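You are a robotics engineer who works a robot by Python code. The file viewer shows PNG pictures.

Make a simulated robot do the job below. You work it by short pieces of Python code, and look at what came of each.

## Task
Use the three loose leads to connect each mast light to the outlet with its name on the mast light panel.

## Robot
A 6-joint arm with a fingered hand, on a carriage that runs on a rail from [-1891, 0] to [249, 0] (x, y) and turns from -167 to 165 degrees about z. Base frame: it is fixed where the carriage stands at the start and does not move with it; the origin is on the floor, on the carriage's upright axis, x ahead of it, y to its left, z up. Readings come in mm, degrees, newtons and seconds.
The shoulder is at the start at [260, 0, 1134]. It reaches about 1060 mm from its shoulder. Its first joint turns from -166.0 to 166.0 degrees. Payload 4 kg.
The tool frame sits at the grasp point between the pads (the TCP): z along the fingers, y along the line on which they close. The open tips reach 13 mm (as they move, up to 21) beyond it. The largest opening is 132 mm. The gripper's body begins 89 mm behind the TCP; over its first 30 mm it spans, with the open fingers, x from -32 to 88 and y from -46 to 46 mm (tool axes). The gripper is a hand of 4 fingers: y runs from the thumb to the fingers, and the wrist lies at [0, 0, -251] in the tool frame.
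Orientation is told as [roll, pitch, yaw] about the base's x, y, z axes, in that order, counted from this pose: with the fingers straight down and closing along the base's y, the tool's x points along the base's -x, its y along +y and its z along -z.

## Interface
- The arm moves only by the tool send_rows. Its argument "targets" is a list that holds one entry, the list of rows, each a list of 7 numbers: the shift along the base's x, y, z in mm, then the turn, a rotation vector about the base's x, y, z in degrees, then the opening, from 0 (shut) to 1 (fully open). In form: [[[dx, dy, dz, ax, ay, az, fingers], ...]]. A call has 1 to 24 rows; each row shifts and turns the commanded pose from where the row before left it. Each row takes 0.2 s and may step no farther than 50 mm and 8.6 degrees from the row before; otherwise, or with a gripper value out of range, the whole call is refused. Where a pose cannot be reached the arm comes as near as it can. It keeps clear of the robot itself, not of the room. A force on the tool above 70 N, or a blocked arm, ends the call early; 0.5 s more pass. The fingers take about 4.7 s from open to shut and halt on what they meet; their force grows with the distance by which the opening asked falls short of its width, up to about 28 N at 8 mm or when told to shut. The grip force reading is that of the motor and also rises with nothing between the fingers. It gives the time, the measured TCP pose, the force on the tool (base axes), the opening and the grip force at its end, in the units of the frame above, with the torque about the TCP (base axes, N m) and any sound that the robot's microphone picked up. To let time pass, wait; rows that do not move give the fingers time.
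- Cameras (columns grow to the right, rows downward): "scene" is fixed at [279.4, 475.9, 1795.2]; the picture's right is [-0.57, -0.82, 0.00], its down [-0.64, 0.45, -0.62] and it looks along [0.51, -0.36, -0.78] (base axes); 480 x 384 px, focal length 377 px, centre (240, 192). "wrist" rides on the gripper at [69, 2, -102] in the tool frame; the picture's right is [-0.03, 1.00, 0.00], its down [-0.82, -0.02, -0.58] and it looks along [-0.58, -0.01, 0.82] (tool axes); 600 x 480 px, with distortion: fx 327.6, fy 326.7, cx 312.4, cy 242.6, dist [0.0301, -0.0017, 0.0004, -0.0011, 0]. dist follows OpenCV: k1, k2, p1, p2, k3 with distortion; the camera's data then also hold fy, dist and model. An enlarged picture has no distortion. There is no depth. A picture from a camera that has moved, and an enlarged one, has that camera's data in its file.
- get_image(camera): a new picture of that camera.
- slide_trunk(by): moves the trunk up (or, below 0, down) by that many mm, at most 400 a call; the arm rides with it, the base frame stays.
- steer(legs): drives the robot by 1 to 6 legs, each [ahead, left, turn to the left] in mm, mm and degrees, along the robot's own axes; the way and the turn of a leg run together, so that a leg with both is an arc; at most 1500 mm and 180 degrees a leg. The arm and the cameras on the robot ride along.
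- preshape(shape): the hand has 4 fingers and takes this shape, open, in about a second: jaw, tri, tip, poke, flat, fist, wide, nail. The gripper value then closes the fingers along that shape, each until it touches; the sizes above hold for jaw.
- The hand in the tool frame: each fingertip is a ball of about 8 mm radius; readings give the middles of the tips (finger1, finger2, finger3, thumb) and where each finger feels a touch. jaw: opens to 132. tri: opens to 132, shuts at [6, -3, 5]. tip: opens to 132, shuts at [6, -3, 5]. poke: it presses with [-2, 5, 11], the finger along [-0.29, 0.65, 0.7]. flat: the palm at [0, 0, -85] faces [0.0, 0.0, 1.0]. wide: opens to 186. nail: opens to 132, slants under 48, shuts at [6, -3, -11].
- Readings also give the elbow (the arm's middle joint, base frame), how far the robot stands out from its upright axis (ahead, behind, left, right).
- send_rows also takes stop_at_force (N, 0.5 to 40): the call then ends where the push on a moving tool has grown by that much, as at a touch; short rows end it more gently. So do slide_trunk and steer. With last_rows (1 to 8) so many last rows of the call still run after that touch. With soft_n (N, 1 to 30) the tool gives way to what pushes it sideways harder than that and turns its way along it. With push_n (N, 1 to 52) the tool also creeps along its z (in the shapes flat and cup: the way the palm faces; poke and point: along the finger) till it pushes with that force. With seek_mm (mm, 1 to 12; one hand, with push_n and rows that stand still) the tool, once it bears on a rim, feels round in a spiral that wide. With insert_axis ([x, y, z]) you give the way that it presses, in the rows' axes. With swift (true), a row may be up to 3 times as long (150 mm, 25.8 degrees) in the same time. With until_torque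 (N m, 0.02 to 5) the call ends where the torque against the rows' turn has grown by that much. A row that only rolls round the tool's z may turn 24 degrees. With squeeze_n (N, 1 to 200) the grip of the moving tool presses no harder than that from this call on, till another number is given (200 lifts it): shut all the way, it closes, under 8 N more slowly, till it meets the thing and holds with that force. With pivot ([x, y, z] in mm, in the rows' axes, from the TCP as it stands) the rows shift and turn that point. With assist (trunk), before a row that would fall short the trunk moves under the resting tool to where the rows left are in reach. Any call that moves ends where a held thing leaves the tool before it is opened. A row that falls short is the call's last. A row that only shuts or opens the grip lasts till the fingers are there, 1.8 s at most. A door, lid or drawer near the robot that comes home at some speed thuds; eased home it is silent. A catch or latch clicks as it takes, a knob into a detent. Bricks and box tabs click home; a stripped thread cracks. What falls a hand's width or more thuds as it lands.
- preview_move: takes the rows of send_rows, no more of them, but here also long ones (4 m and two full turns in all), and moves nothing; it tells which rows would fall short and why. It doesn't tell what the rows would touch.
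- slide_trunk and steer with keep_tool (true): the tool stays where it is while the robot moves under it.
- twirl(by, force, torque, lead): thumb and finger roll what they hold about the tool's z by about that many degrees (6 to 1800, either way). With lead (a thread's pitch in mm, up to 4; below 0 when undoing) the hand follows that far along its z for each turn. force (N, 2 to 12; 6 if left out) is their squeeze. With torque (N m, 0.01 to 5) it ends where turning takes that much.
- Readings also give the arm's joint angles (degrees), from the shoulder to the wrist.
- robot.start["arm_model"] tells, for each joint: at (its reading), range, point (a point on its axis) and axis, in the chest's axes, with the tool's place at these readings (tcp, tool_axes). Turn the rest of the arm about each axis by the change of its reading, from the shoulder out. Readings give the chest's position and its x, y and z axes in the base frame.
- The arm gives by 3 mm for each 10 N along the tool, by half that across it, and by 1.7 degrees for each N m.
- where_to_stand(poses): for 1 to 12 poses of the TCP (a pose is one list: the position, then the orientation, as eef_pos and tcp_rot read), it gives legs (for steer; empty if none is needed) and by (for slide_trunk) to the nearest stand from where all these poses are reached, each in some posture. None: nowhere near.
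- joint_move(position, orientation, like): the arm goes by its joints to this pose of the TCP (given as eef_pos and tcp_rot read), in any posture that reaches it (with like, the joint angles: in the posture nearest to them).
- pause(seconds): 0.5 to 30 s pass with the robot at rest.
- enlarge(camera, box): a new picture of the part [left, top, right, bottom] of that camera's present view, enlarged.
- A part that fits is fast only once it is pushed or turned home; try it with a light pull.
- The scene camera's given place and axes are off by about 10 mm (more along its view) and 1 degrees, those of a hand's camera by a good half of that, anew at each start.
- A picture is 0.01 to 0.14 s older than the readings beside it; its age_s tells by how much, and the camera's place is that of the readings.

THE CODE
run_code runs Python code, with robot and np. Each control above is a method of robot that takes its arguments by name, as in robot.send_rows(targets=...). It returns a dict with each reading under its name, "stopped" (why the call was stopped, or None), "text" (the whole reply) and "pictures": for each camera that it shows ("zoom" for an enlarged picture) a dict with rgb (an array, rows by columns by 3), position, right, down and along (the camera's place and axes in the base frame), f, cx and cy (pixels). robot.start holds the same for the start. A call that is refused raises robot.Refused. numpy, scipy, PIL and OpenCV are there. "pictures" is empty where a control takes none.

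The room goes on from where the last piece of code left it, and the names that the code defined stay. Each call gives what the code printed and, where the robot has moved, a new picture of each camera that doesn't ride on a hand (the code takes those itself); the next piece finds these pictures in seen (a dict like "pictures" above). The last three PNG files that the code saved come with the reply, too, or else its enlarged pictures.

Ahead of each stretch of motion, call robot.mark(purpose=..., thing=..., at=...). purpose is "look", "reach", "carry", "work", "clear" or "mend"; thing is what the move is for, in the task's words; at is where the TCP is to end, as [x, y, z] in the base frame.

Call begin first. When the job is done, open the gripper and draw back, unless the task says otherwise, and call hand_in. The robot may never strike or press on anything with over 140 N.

Request:
begin()

```text
The code runs in /workdir/runs/start0.
clock: 0.0
eef_pos: [411.8, 388.4, 1216.9]
tcp_rot: [0.1, 0.0, 0.0]
wrist_force: [0.0, -0.1, 0.5]
ft_torque: [0.0, 0.0, 0.0]
opening: 131.8
gripper_force: 0.1
shape: jaw
fingertips: [[18.6, 74.2, 4.8], [-18.0, 73.7, 4.9], [-17.3, -74.3, 5.3], [18.2, -73.9, 5.0]]
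joint angles: [-68.7, 1.3, 0.0, 108.4, 0.0, 70.3, -21.3]
elbow: [277.4, 44.1, 1560.4]
trunk travel left (down, up): [-450.0, 178.0]
robot x, y, heading: [0.2, 1.4, 0.1]
stands out: [479.0, 2121.0, 472.0, 238.0]
chest position: [260.5, -0.9, 1135.8]
chest axes: [[1.0, 0.0, 0.0], [0.0, 1.0, 0.0], [0.0, 0.0, 1.0]]
at 0 s; pictures: scene
```

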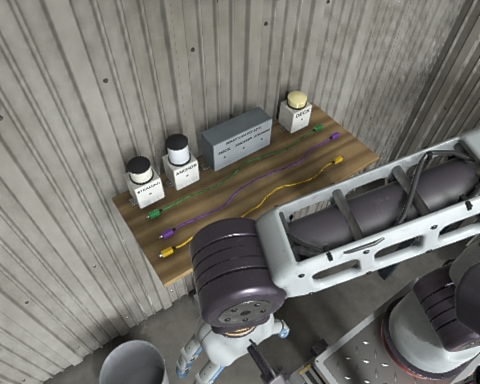

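```python
import json
from PIL import Image
s=robot.start
print({k:v for k,v in s.items() if k not in('pictures',)})
p=s['pictures']['scene']
print({k:v for k,v in p.items() if k!='rgb'})
def save(pic,name,sc=1):
    im=Image.fromarray(np.asarray(pic['rgb']).astype(np.uint8))
    if sc!=1: im=im.resize((int(im.width*sc),int(im.height*sc)),Image.LANCZOS)
    im.save(name)
z1=robot.enlarge(camera='scene',box=[100,70,400,310])
print(z1['text'])
print({k:v for k,v in z1['pictures']['zoom'].items() if k!='rgb'}, z1['pictures']['zoom']['rgb'].shape)
save(z1['pictures']['zoom'],'a.png',2)
w=robot.get_image(camera='wrist')
print({k:v for k,v in w['pictures']['wrist'].items() if k!='rgb'})
save(w['pictures']['wrist'],'b.png')
```

```text
{'stopped': None, 'text': 'clock: 0.0\neef_pos: [411.8, 388.4, 1216.9]\ntcp_rot: [0.1, 0.0, 0.0]\nwrist_force: [0.0, -0.1, 0.5]\nft_torque: [0.0, 0.0, 0.0]\nopening: 131.8\ngripper_force: 0.1\nshape: jaw\nfingertips: [[18.6, 74.2, 4.8], [-18.0, 73.7, 4.9], [-17.3, -74.3, 5.3], [18.2, -73.9, 5.0]]\njoint angles: [-68.7, 1.3, 0.0, 108.4, 0.0, 70.3, -21.3]\nelbow: [277.4, 44.1, 1560.4]\ntrunk travel left (down, up): [-450.0, 178.0]\nrobot x, y, heading: [0.2, 1.4, 0.1]\nstands out: [479.0, 2121.0, 472.0, 238.0]\nchest position: [260.5, -0.9, 1135.8]\nchest axes: [[1.0, 0.0, 0.0], [0.0, 1.0, 0.0], [0.0, 0.0, 1.0]]', 'clock': 0.0, 'eef_pos': [411.8, 388.4, 1216.9], 'tcp_rot': [0.1, 0.0, 0.0], 'wrist_force': [0.0, -0.1, 0.5], 'ft_torque': [0.0, 0.0, 0.0], 'opening': 131.8, 'gripper_force': 0.1, 'shape': 'jaw', 'fingertips': [[18.6, 74.2, 4.8], [-18.0, 73.7, 4.9], [-17.3, -74.3, 5.3], [18.2, -73.9, 5.0]], 'joint angles': [-68.7, 1.3, 0.0, 108.4, 0.0, 70.3, -21.3], 'elbow': [277.4, 44.1, 1560.4], 'trunk travel left (down, up)': [-450.0, 178.0], 'robot x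, y, heading': [0.2, 1.4, 0.1], 'stands out': [479.0, 2121.0, 472.0, 238.0], 'chest position': [260.5, -0.9, 1135.8], 'chest axes': [[1.0, 0.0, 0.0], [0.0, 1.0, 0.0], [0.0, 0.0, 1.0]], 'arm_model': {'at': [-68.74, 1.29, 0.0, 108.41, 0.0, 70.3, -21.26], 'range': [[-164.0, 164.0], [-84.0, 118.0], [0.0, 0.0], [2.0, 147.0], [-164.0, 164.0], [-115.0, 115.0], [-172.0, 172.0]], 'point': [[0.0, 0.0, -162.5], [0.0, 0.0, 0.0], [1.0, 2.7, 127.2], [18.0, 46.2, 423.0], [64.0, 164.4, 420.1], [151.3, 388.7, 333.9], [151.3, 388.7, 263.9]], 'axis': [[0.0, 0.0, -1.0], [-0.9319, 0.3627, 0.0], [0.0, 0.0, 0.0], [-0.9319, 0.3627, 0.0], [0.3414, 0.8774, -0.3371], [-0.9319, 0.3626, -0.0001], [0.0001, 0.0, -1.0]], 'slides': [False, False, False, False, False, False, False], 'tcp': [151.3, 388.7, 82.6], 'tool_axes': [[-1.0, 0.0, -0.0001], [0.0, 1.0, 0.0], [0.0001, 0.0, -1.0]]}}
{'position': array([ 279.4,  475.9, 1795.2]), 'right': array([-0.5732, -0.8194,  0.    ]), 'down': array([-0.6426,  0.4496, -0.6204]), 'along': array([ 0.5083, -0.3556, -0.7843]), 'f': 376.6, 'cx': 240.0, 'cy': 192.0, 'age_s': 0.091}
1.60 times; it has an f, cx and cy of its own
{'position': array([ 279.4,  475.9, 1795.2]), 'right': array([-0.5732, -0.8194,  0.    ]), 'down': array([-0.6426,  0.4496, -0.6204]), 'along': array([ 0.5083, -0.3556, -0.7843]), 'f': 602.6, 'cx': 224.0, 'cy': 195.2, 'age_s': 0.091} (384, 480, 3)
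{'position': array([ 340.8,  391.4, 1319.2]), 'right': array([2.500e-02, 9.997e-01, 5.000e-04]), 'down': array([ 0.8154, -0.0206,  0.5785]), 'along': array([ 0.5783, -0.014 , -0.8157]), 'f': 327.6, 'cx': 312.4, 'cy': 242.6, 'fy': 326.7, 'dist': array([ 0.0301, -0.0017,  0.0004, -0.0011,  0.    ]), 'model': 'radial', 'age_s': 0.09}
at 0 s; pictures: a.png, b.png
```

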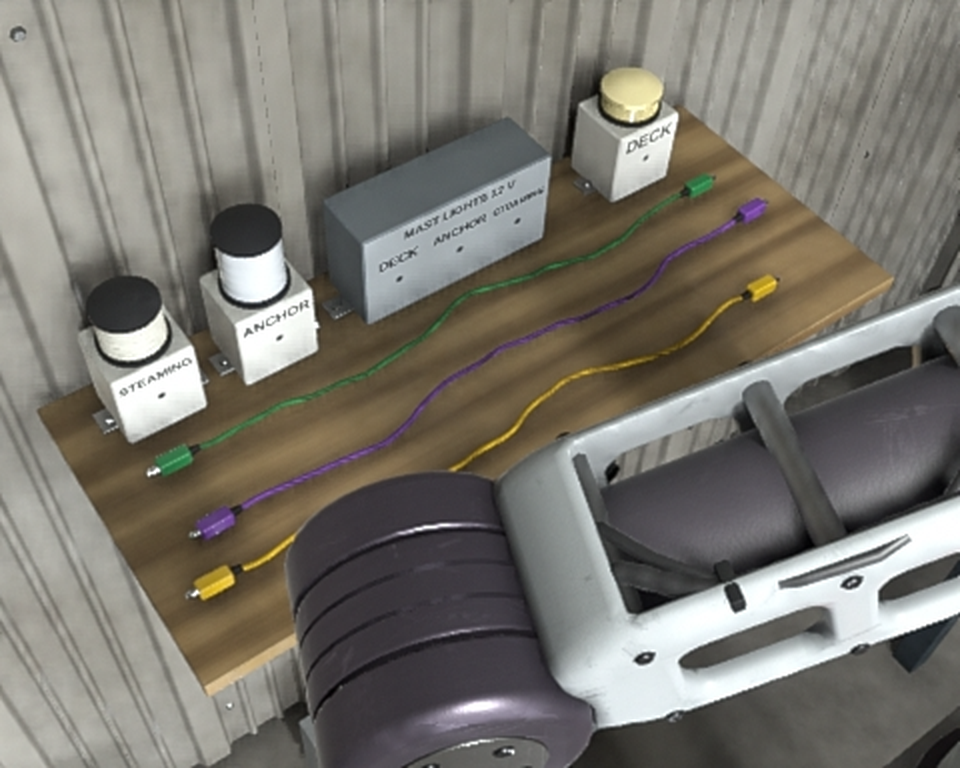

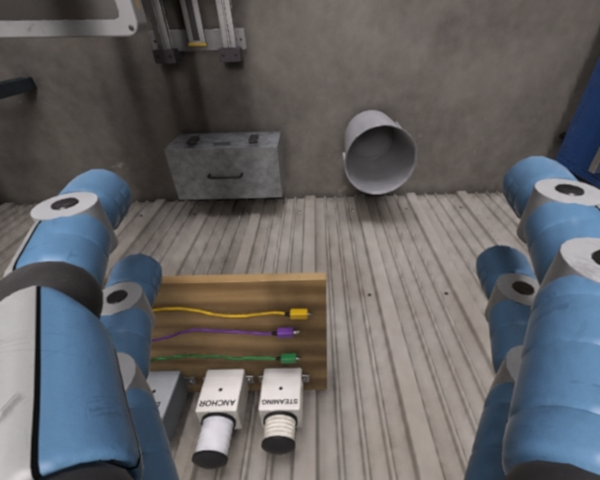

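```python
def zoom(cam,box,name=None,sc=2):
    z=robot.enlarge(camera=cam,box=[float(b) for b in box])
    p=z['pictures']['zoom']
    if name: save(p,name,sc)
    return p
Z={}
Z['sL']=zoom('scene',[120,140,220,220],'a.png')
Z['sM']=zoom('scene',[190,100,290,180],'b.png')
Z['sR']=zoom('scene',[265,85,365,165],'c.png')
```

```text
at 0 s; pictures: a.png, b.png, c.png
```

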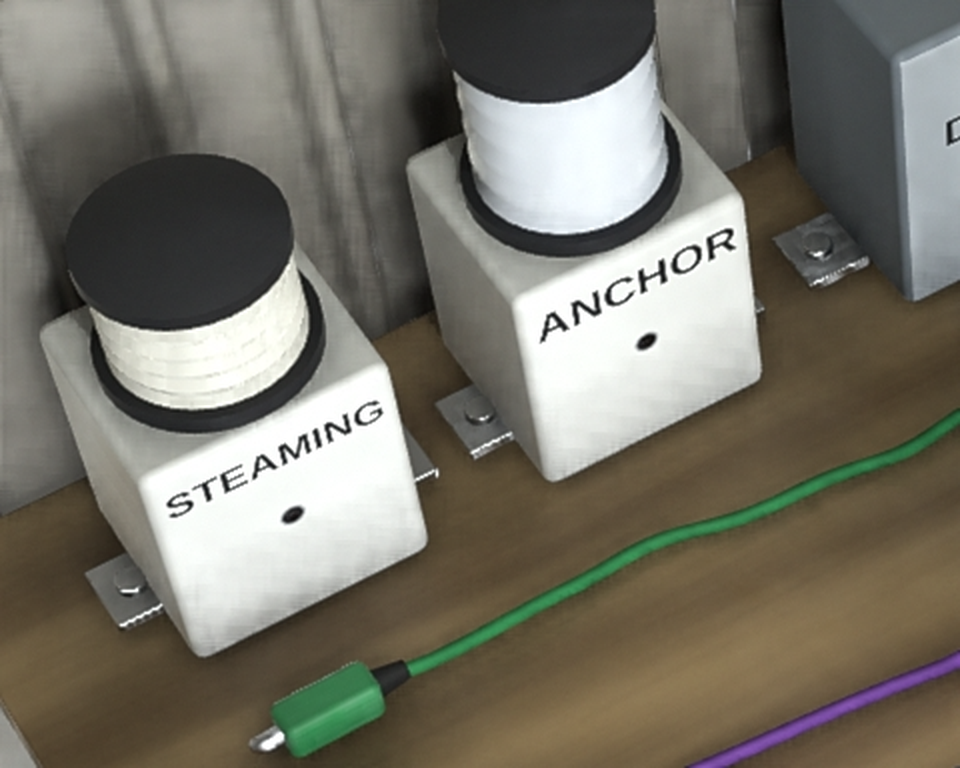

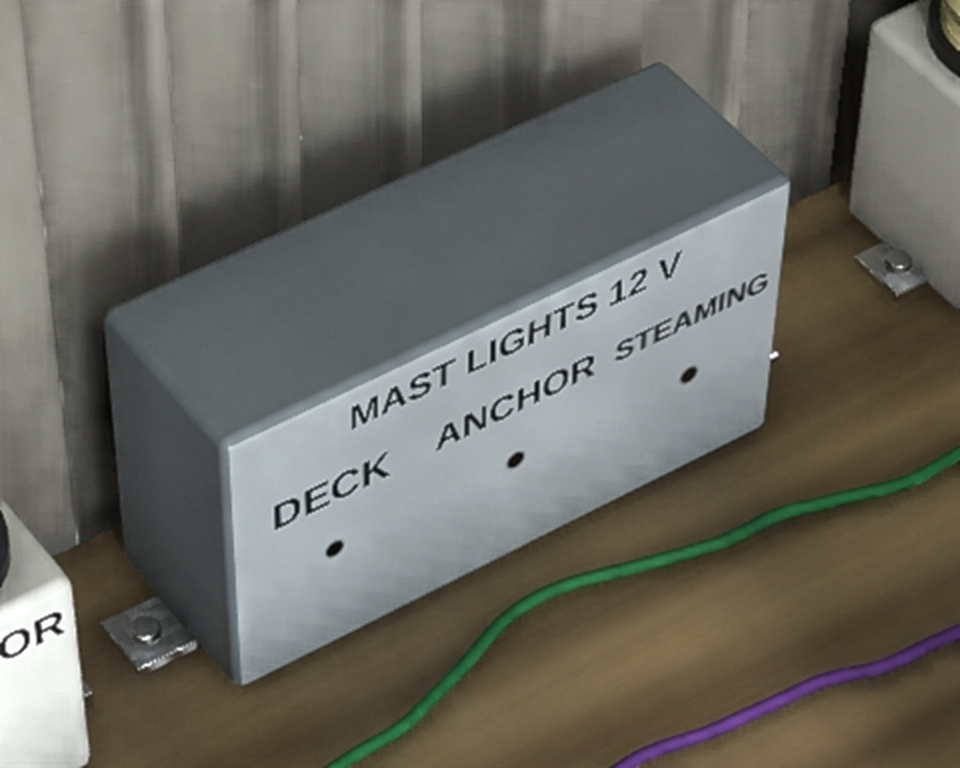

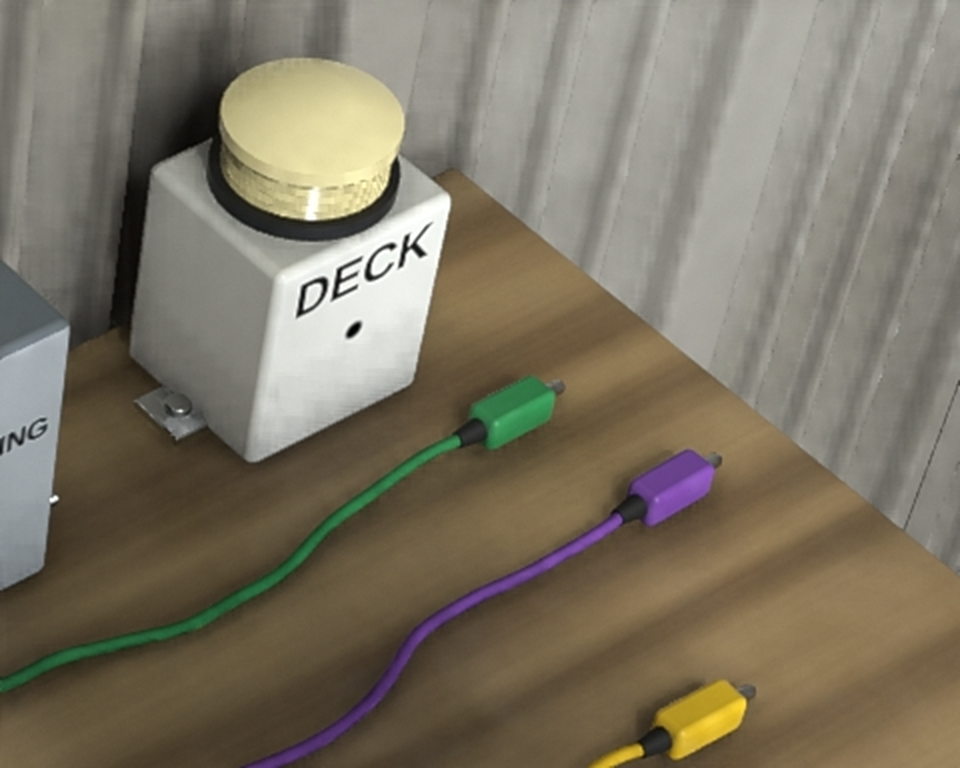

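```python
Z['sP']=zoom('scene',[125,200,205,264],'a.png')
Z['wP']=zoom('wrist',[240,290,340,370],'b.png')
Z['wL']=zoom('wrist',[180,350,330,470],'c.png')
for k in Z: print(k,{a:b for a,b in Z[k].items() if a!='rgb'},Z[k]['rgb'].shape)
```

```text
sL {'position': array([ 279.4,  475.9, 1795.2]), 'right': array([-0.5732, -0.8194,  0.    ]), 'down': array([-0.6426,  0.4496, -0.6204]), 'along': array([ 0.5083, -0.3556, -0.7843]), 'f': 1807.8, 'cx': 576.0, 'cy': 249.6, 'age_s': 0.091} (384, 480, 3)
sM {'position': array([ 279.4,  475.9, 1795.2]), 'right': array([-0.5732, -0.8194,  0.    ]), 'down': array([-0.6426,  0.4496, -0.6204]), 'along': array([ 0.5083, -0.3556, -0.7843]), 'f': 1807.8, 'cx': 240.0, 'cy': 441.6, 'age_s': 0.091} (384, 480, 3)
sR {'position': array([ 279.4,  475.9, 1795.2]), 'right': array([-0.5732, -0.8194,  0.    ]), 'down': array([-0.6426,  0.4496, -0.6204]), 'along': array([ 0.5083, -0.3556, -0.7843]), 'f': 1807.8, 'cx': -120.0, 'cy': 513.6, 'age_s': 0.091} (384, 480, 3)
sP {'position': array([ 279.4,  475.9, 1795.2]), 'right': array([-0.5732, -0.8194,  0.    ]), 'down': array([-0.6426,  0.4496, -0.6204]), 'along': array([ 0.5083, -0.3556, -0.7843]), 'f': 2259.7, 'cx': 690.0, 'cy': -48.0, 'age_s': 0.091} (384, 480, 3)
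wP {'position': array([ 340.8,  391.4, 1319.2]), 'right': array([2.500e-02, 9.997e-01, 5.000e-04]), 'down': array([ 0.8154, -0.0206,  0.5785]), 'along': array([ 0.5783, -0.014 , -0.8157]), 'f': 1967.3, 'cx': 434.0, 'cy': -284.5, 'age_s': 0.09} (479, 600, 3)
wL {'position': array([ 340.8,  391.4, 1319.2]), 'right': array([2.500e-02, 9.997e-01, 5.000e-04]), 'down': array([ 0.8154, -0.0206,  0.5785]), 'along': array([ 0.5783, -0.014 , -0.8157]), 'f': 1321.4, 'cx': 528.9, 'cy': -429.1, 'age_s': 0.09} (479, 600, 3)
at 0 s; pictures: a.png, b.png, c.png
```

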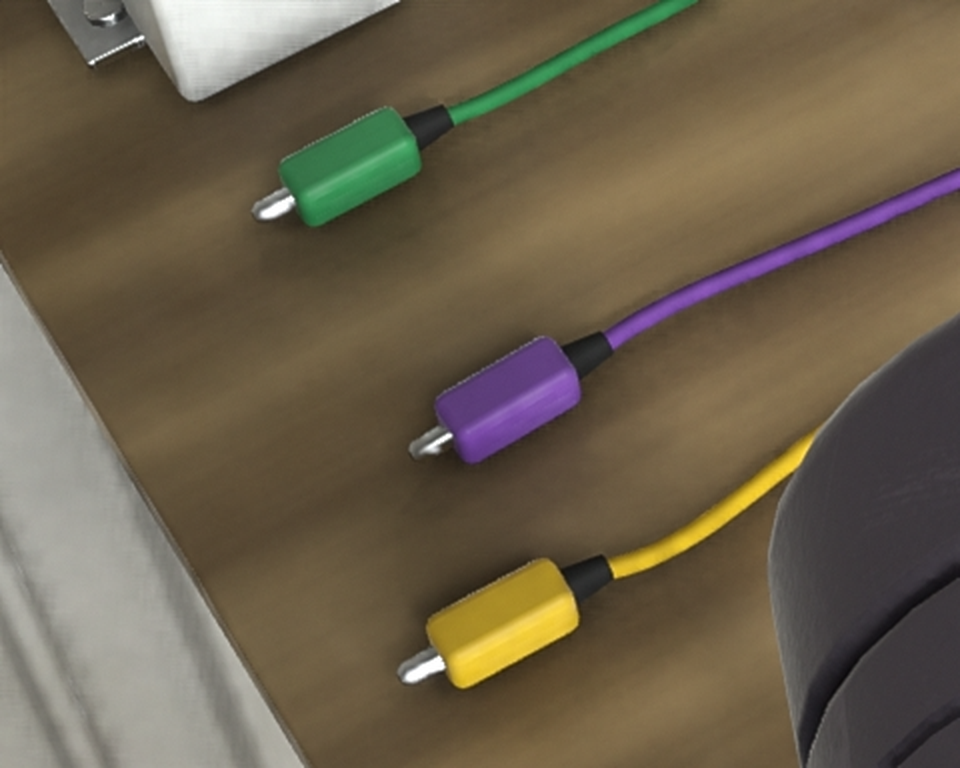

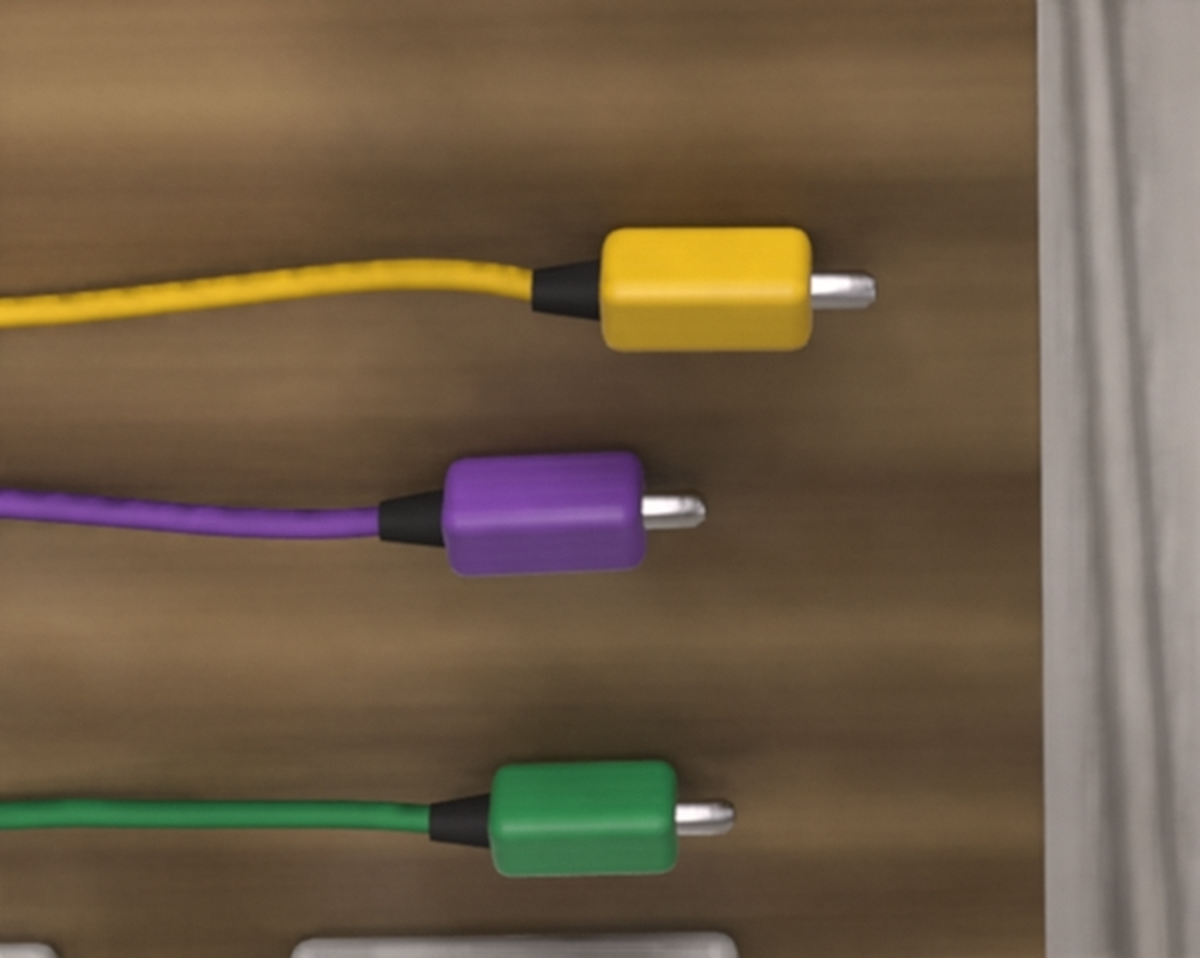

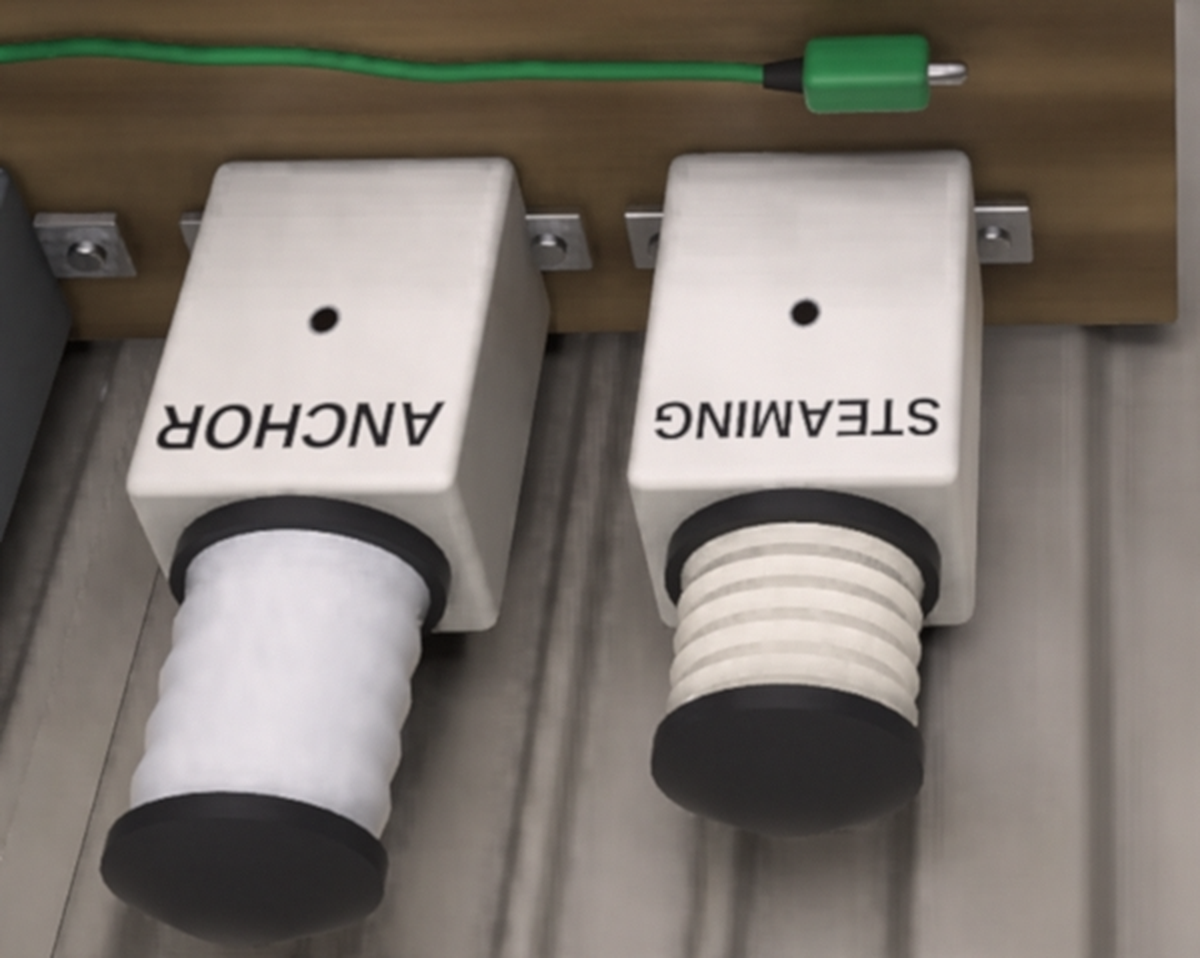

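```python
import cv2
def ray(p,u,v,sc=1):
    # u,v in the saved (scaled) picture
    u=u/sc; v=v/sc
    fy=p.get('fy',p['f'])
    if 'dist' in p and p['dist'] is not None:
        K=np.array([[p['f'],0,p['cx']],[0,fy,p['cy']],[0,0,1]])
        x,y=cv2.undistortPoints(np.array([[[u,v]]],float),K,np.array(p['dist'],float))[0,0]
    else:
        x=(u-p['cx'])/p['f']; y=(v-p['cy'])/fy
    d=np.array(p['along'])+x*np.array(p['right'])+y*np.array(p['down'])
    return np.array(p['position'],float),d/np.linalg.norm(d)
def tri(*rays):
    A=np.zeros((3,3));b=np.zeros(3)
    for o,d in rays:
        M=np.eye(3)-np.outer(d,d);A+=M;b+=M@o
    X=np.linalg.solve(A,b)
    res=[np.linalg.norm(np.cross(X-o,d)) for o,d in rays]
    return X,np.array(res)
def onz(r,z):
    o,d=r;return o+d*(z-o[2])/d[2]
def onx(r,x):
    o,d=r;return o+d*(x-o[0])/d[0]
def proj(p,X,sc=1):
    d=np.array(X,float)-p['position']
    z=d@p['along']
    return np.array([p['cx']+p['f']*(d@p['right'])/z,p['cy']+p.get('fy',p['f'])*(d@p['down'])/z])*sc
np.set_printoptions(precision=1,suppress=True)
pts={
'sockSt':(ray(Z['sL'],292,515,2),ray(Z['wL'],805,312,2)),
'sockAn':(ray(Z['sL'],646,341,2),ray(Z['wL'],324,319,2)),
'gtip':(ray(Z['sP'],254,213,2),ray(Z['wP'],735,817,2)),
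'ptip':(ray(Z['sP'],411,452,2),ray(Z['wP'],705,511,2)),
'ytip':(ray(Z['sP'],400,675,2),ray(Z['wP'],876,290,2)),
'gboot':(ray(Z['sP'],450,117,2),ray(Z['wP'],430,820,2)),
'pboot':(ray(Z['sP'],608,343,2),ray(Z['wP'],380,521,2)),
'yboot':(ray(Z['sP'],609,568,2),ray(Z['wP'],532,288,2)),
'boltSt':(ray(Z['sL'],128,577,2),ray(Z['wL'],995,240,2)),
'boltAn':(ray(Z['sL'],479,410,2),ray(Z['wL'],548,248,2)),
'boltPa':(ray(Z['sL'],818,243,2),ray(Z['wL'],85,257,2)),
'StCornerBL':(ray(Z['sL'],200,658,2),ray(Z['wL'],968,150,2)),
}
for k,v in pts.items(): print(k,*tri(*v))
```

```text
sockSt [975.8 307.3 940.6] [3.7 3.7]
sockAn [976.4 184.1 939.7] [2.6 2.6]
gtip [937.2 349.3 898.3] [4.3 4.3]
ptip [856.7 348.5 897.1] [3.6 3.6]
ytip [806.4 377.5 896.2] [3.9 3.9]
gboot [936.2 296.6 898.1] [3.4 3.4]
pboot [857.6 295.9 896.8] [2.8 2.8]
yboot [805.2 324.7 894.9] [2.8 2.8]
boltSt [1020.3  352.2  893.9] [5. 5.]
boltAn [1017.9  228.6  894.9] [3.3 3.3]
boltPa [1017.3   99.4  895.5] [2.4 2.4]
StCornerBL [980.8 346.8 891.7] [4.5 4.5]
at 0 s; pictures: none, as the robot has not moved
```

```python
zb=890
print('panel sockets',[onz(ray(Z['sM'],u,v,2),940) for u,v in[(334,548),(516,460),(688,374)]])
print('deck sock',onz(ray(Z['sR'],353,329,2),940))
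print('st/an sock',onz(ray(Z['sL'],292,515,2),940),onz(ray(Z['sL'],646,341,2),940))
print('panel bottom',onz(ray(Z['sM'],240,686,2),zb),onz(ray(Z['sM'],765,428,2),zb))
print('panel top',onx(ray(Z['sM'],228,443,2),977),onx(ray(Z['sM'],789,181,2),977))
print('deck bottom',onz(ray(Z['sR'],250,463,2),zb),onz(ray(Z['sR'],413,384,2),zb))
print('deck top',onx(ray(Z['sR'],278,273,2),977),onx(ray(Z['sR'],450,195,2),977))
for n,a,b in[('g',(564,385),(459,440)),('p',(721,459),(615,516)),('y',(755,690),(642,747))]:
    print(n,onz(ray(Z['sR'],*a,2),zb+7),onz(ray(Z['sR'],*b,2),zb+7))
for n,a,b in[('g',(254,213),(450,117)),('p',(411,452),(608,343)),('y',(400,675),(609,568))]:
    print(n,onz(ray(Z['sP'],*a,2),zb+7),onz(ray(Z['sP'],*b,2),zb+7))
zz=z1['pictures']['zoom']
for c in[(38,411),(207,688),(893,281),(681,106)]: print('corner',onz(ray(zz,*c,2),zb))
def topview(p,z,name,xr=(700,1100),yr=(-480,450),s=1.4):
    W=int((yr[1]-yr[0])*s);H=int((xr[1]-xr[0])*s)
    yy=yr[1]-np.arange(W)/s; xx=xr[1]-np.arange(H)/s
    Y,X=np.meshgrid(yy,xx)
    P=np.stack([X,Y,np.full_like(X,z)],-1)-p['position']
    zc=P@p['along']
    x=(P@p['right'])/zc;y=(P@p['down'])/zc
    if 'dist' in p:
        k1,k2,p1,p2,k3=p['dist'];r2=x*x+y*y;g=1+k1*r2+k2*r2*r2
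        x,y=x*g+2*p1*x*y+p2*(r2+2*x*x),y*g+p1*(r2+2*y*y)+2*p2*x*y
    u=p['cx']+p['f']*x;v=p['cy']+p.get('fy',p['f'])*y
    im=cv2.remap(np.asarray(p['rgb']).astype(np.uint8),(u-.5).astype(np.float32),(v-.5).astype(np.float32),cv2.INTER_CUBIC)
    for yv in range(int(np.ceil(yr[0]/100)*100),yr[1],100):
        c=int((yr[1]-yv)*s);cv2.line(im,(c,0),(c,12),(255,0,0),1);cv2.putText(im,str(yv),(c+2,24),0,.4,(255,0,0))
    for xv in range(int(np.ceil(xr[0]/50)*50),xr[1],50):
        r=int((xr[1]-xv)*s);cv2.line(im,(0,r),(12,r),(255,0,0),1);cv2.putText(im,str(xv),(14,r),0,.4,(255,0,0))
    Image.fromarray(im).save(name)
topview(zz,zb+3,'a.png')
```

```text
panel sockets [array([974.9,  47.4, 940. ]), array([973.7, -24.5, 940. ]), array([973.7, -96. , 940. ])]
deck sock [ 972.3 -266.5  940. ]
st/an sock [976.8 303.4 940. ] [975.9 181.6 940. ]
panel bottom [980.7  83.  890. ] [ 976.7 -135.3  890. ]
panel top [ 977.    82.6 1006. ] [ 977.  -136.7 1002.4]
deck bottom [ 978.4 -230.9  890. ] [ 976.6 -307.9  890. ]
deck top [ 977.  -229.9  979.7] [ 977.  -309.3  976.8]
g [ 938.9 -347.1  897. ] [ 938.8 -295.5  897. ]
p [ 877.  -366.4  897. ] [ 877.2 -314.4  897. ]
y [ 786.9 -294.4  897. ] [ 789.7 -244.3  897. ]
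g [939.1 344.8 897. ] [937.4 292.9 897. ]
p [857.6 344.9 897. ] [857.7 293.  897. ]
y [807.1 373.8 897. ] [804.4 322.3 897. ]
corner [1067.8  397.1  890. ]
corner [727.7 398.  890. ]
corner [ 720.8 -393.2  890. ]
corner [1058.6 -404.1  890. ]
at 0 s; pictures: a.png
```

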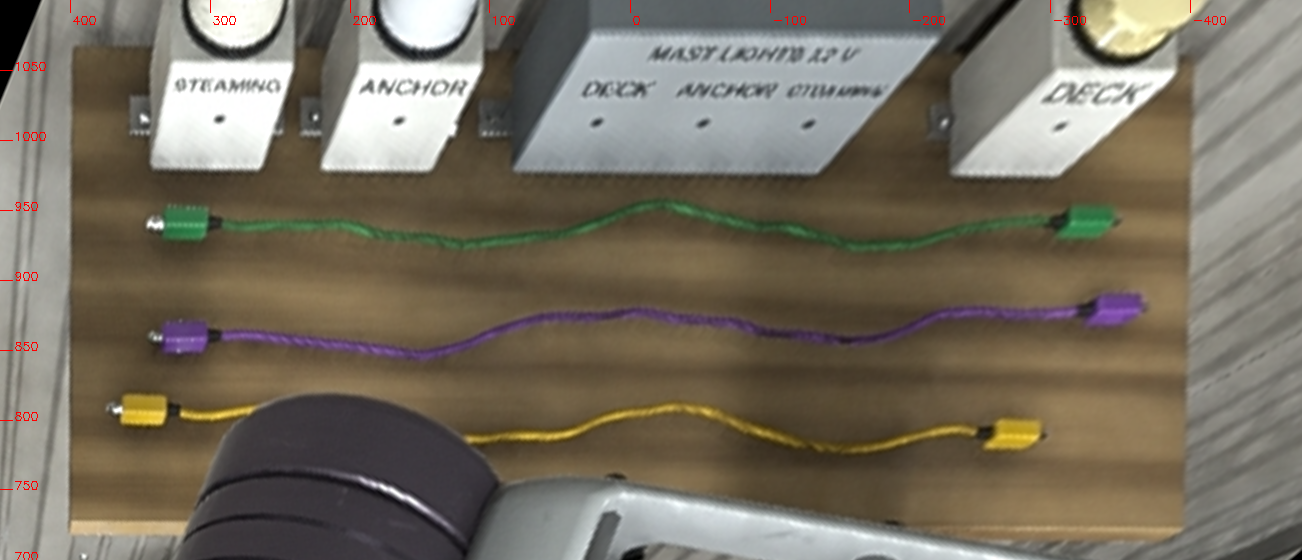

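```python
Z['hand']=zoom('scene',[165,280,295,384],'a.png')
save(w['pictures']['wrist'],'b.png',2)
```

```text
at 0 s; pictures: a.png, b.png
```

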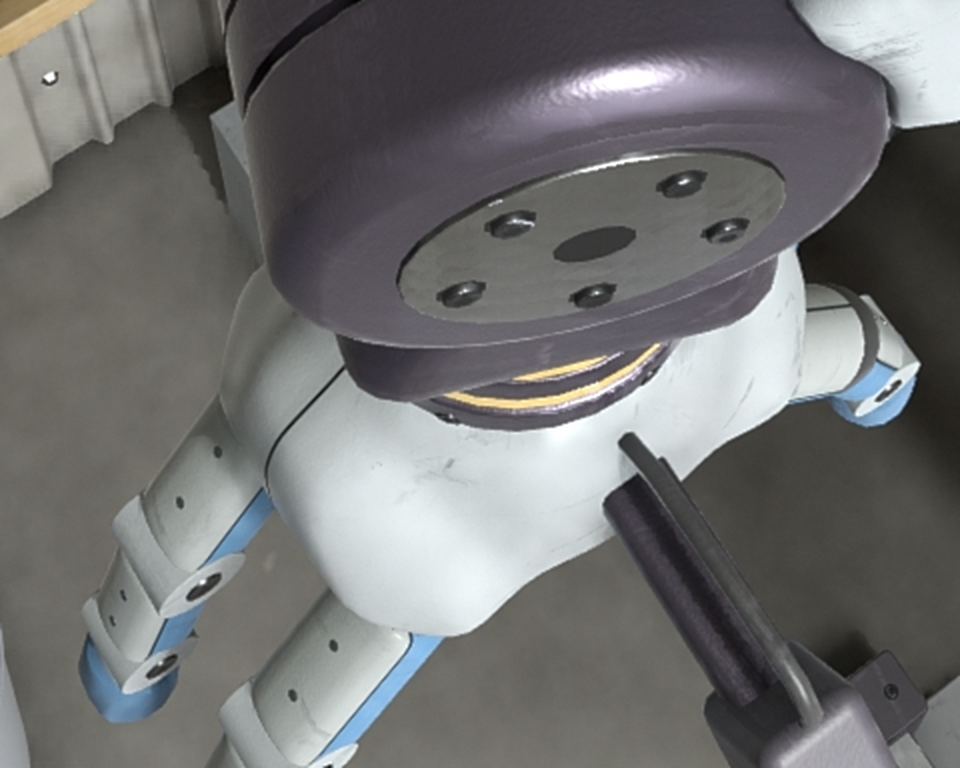

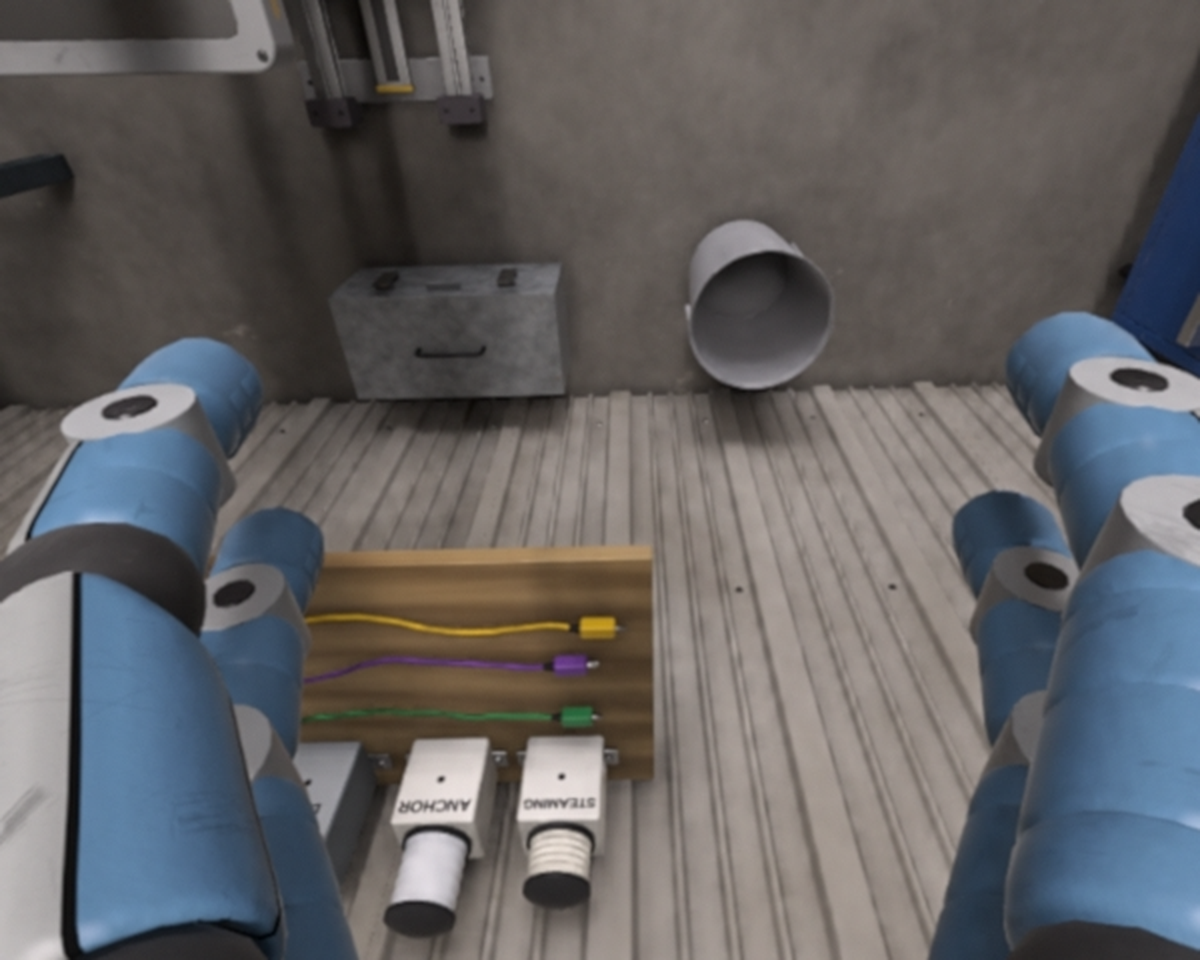

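```python
from scipy.spatial.transform import Rotation as Rot
robot.mark(purpose='reach',thing='left plug of the green lead',at=[936,316,900])
r=robot.preshape(shape='tip')
print(r['text'])
w=robot.get_image(camera='wrist');save(w['pictures']['wrist'],'b.png',1.5)
```

```text
clock: 0.9
eef_pos: [411.8, 388.4, 1216.9]
tcp_rot: [0.1, 0.0, 0.0]
wrist_force: [0.4, 0.8, 0.8]
ft_torque: [-0.03, 0.0, 0.01]
opening: 131.8
gripper_force: 0.0
shape: tip
fingertips: [[18.6, 74.2, 4.8], [-18.0, 73.7, 4.9], [-17.3, -74.3, 5.3], [18.2, -73.9, 5.0]]
joint angles: [-68.7, 1.3, 0.0, 108.4, 0.0, 70.3, -21.3]
elbow: [277.4, 44.1, 1560.4]
trunk travel left (down, up): [-450.0, 178.0]
robot x, y, heading: [0.2, 1.4, 0.1]
stands out: [479.0, 2121.0, 472.0, 238.0]
chest position: [260.5, -0.9, 1135.8]
chest axes: [[1.0, 0.0, 0.0], [0.0, 1.0, 0.0], [0.0, 0.0, 1.0]]
at 1 s; pictures: scene, b.png
```

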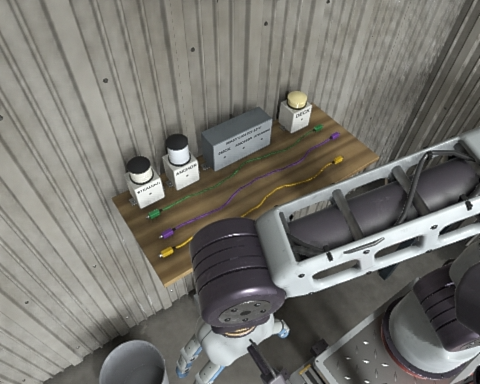

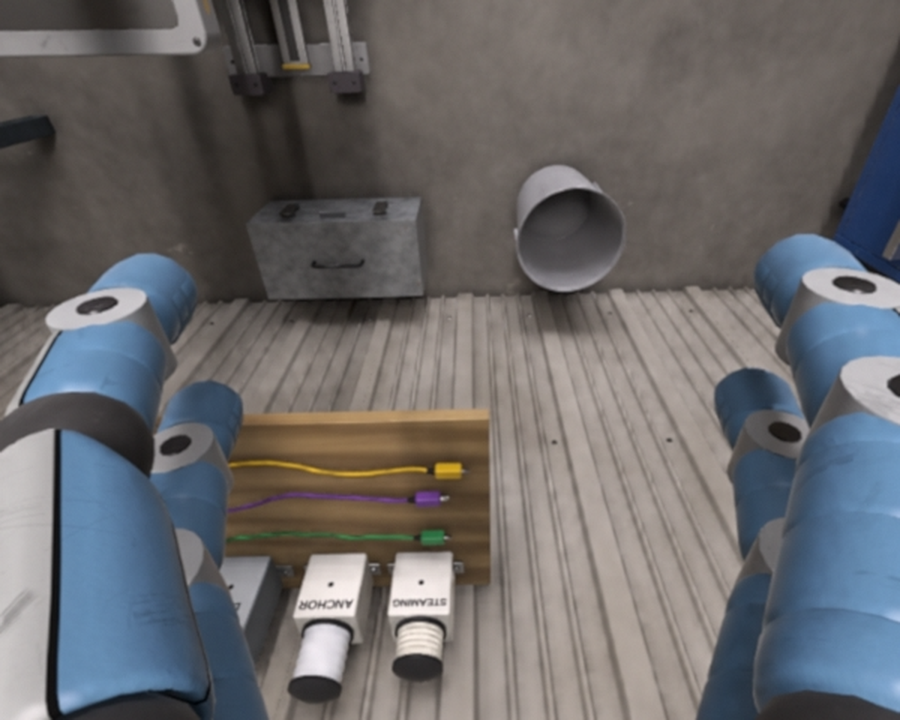

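```python
R0=np.diag([-1.,1.,-1.])
def Rof(rot): return Rot.from_euler('xyz',rot,degrees=True).as_matrix()@R0
def ori(yaw,tilt,roll=0):
    return (Rot.from_euler('z',yaw,degrees=True)*Rot.from_euler('x',roll,degrees=True)*Rot.from_euler('y',-tilt,degrees=True)).as_matrix()@R0
def rpy(R): return Rot.from_matrix(R@R0.T).as_euler('xyz',degrees=True)
S={'r':r}
def cur(): return np.array(S['r']['eef_pos'],float),Rof(S['r']['tcp_rot'])
def brief(r):
    keys=['clock','eef_pos','tcp_rot','wrist_force','ft_torque','opening','gripper_force','fingertips','joint angles']
    skip=['elbow','trunk travel','robot x','stands out','chest','shape']
    print('\n'.join(l for l in r['text'].split('\n') if not any(l.startswith(s) for s in skip)))
    if r['stopped']: print('STOPPED',r['stopped'])
def mkrows(way,g,step=30,rstep=6,p0=None,Rs=None,ease=True):
    # smooth path through waypoints [(p,R),...]
    from scipy.interpolate import PchipInterpolator
    p,R=cur()
    if p0 is not None:p=np.array(p0,float)
    if Rs is not None:R=Rs
    P=[p]+[np.array(a,float) for a,b in way];RR=[R]+[b for a,b in way]
    t=[0]
    for i in range(1,len(P)):
        t.append(t[-1]+max(np.linalg.norm(P[i]-P[i-1])/step,np.degrees(Rot.from_matrix(RR[i]@RR[i-1].T).magnitude())/rstep,1e-3))
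    from scipy.spatial.transform import Slerp
    sl=Slerp(t,Rot.from_matrix(RR));ip=PchipInterpolator(t,np.array(P))
    T=t[-1]
    n=max(1,int(np.ceil(T)))
    if ease and n>=3:
        wts=np.array([.4,.8]+[1]*max(0,n-2)+[.7,.3])
    else: wts=np.ones(n)
    ts=np.concatenate([[0],np.cumsum(wts)/wts.sum()*T]);ts[-1]=T
    ps=ip(ts);rs=sl(np.clip(ts,0,T))
    rows=[]
    for i in range(1,len(ts)):
        rows.append([float(x) for x in list(ps[i]-ps[i-1])+list((rs[i]*rs[i-1].inv()).as_rotvec(degrees=True))+[g]])
    return rows
def send(rows,show=True,**kw):
    for i in range(0,len(rows),24):
        r=robot.send_rows(targets=[rows[i:i+24]],**kw);S['r']=r
        if r['stopped']:break
    if show: brief(r)
    return r
def go(way,g,step=30,rstep=6,**kw):
    return send(mkrows(way,g,step,rstep),**kw)
W=[]
def wpic(name=None,sc=1.5):
    w=robot.get_image(camera='wrist');p=w['pictures']['wrist'];p['tcp']=cur();W.append(p)
    if name: save(p,name,sc)
    return p
def wzoom(box,name=None,sc=1.5):
    p=zoom('wrist',box,name,sc);p['tcp']=cur();return p
Z['wP']['tcp']=cur();Z['wL']['tcp']=cur()
rows=mkrows([([760,310,1060],ori(15,12))],40/132,step=30)
print(len(rows));print(robot.preview_move(targets=[rows])['text'])
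send(rows)
p=wpic('b.png')
```

```text
15
every row is in reach
fingertips at the last pose, as now bent (base frame): [[725.0, 378.0, 1051.0], [759.0, 387.0, 1058.0], [797.0, 244.0, 1059.0], [763.0, 235.0, 1051.0]]
clock: 4.4
eef_pos: [759.3, 310.6, 1061.3]
tcp_rot: [0.0, -12.0, 15.1]
wrist_force: [0.5, -0.1, 0.6]
ft_torque: [-0.01, 0.01, -0.01]
opening: 38.9
gripper_force: 0.0
fingertips: [[18.2, 27.8, 4.6], [-18.4, 27.7, 4.5], [-17.4, -27.8, 4.6], [18.3, -27.7, 6.1]]
joint angles: [-33.5, 24.9, 0.0, 102.3, -5.7, 41.5, -67.7]
joints allow a turn about the tool's z of: [240.0, -100.0]
at 4 s; pictures: scene, b.png
```

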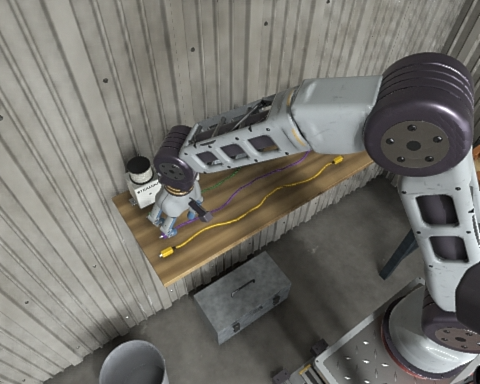

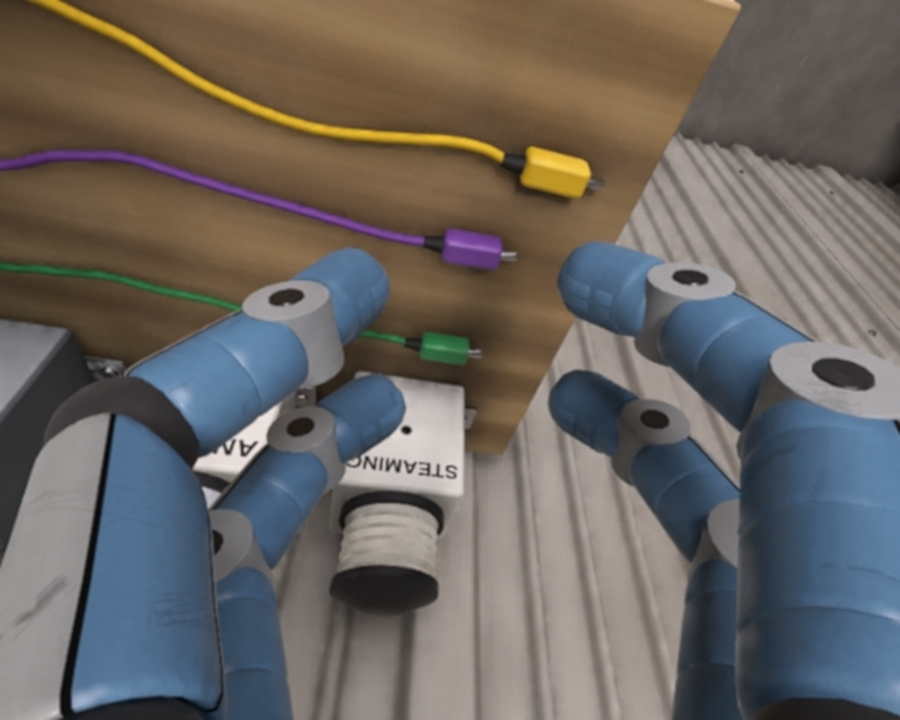

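```python
p1=p
def totool(p,r_):
    t,R=p['tcp'];o,d=r_;return R.T@(o-t),R.T@d
for n,uv,x in[('f1 dip',(690,277),27),('f1 pip',(843,373),28),('f2 dip',(655,419),-9),('th dip',(287,297),27),('f3 dip',(300,427),-9),('f3 pip',(213,540),-8)]:
    print(n,onx(totool(p1,ray(p1,*uv,1.5)),x))
Z['w1P']=wzoom([260,80,420,208],'a.png',2)
Z['w1G']=wzoom([220,205,350,309],'b.png',2)
Z['hand']=zoom('scene',[130,150,230,250],'c.png')
```

```text
f1 dip [ 27.   42.8 -14.5]
f1 pip [ 28.   50.9 -46.9]
f2 dip [ -9.   43.2 -14.5]
th dip [ 27.  -32.6 -19. ]
f3 dip [ -9.  -39.4 -15. ]
f3 pip [ -8.  -46.1 -45.7]
at 4 s; pictures: a.png, b.png, c.png
```

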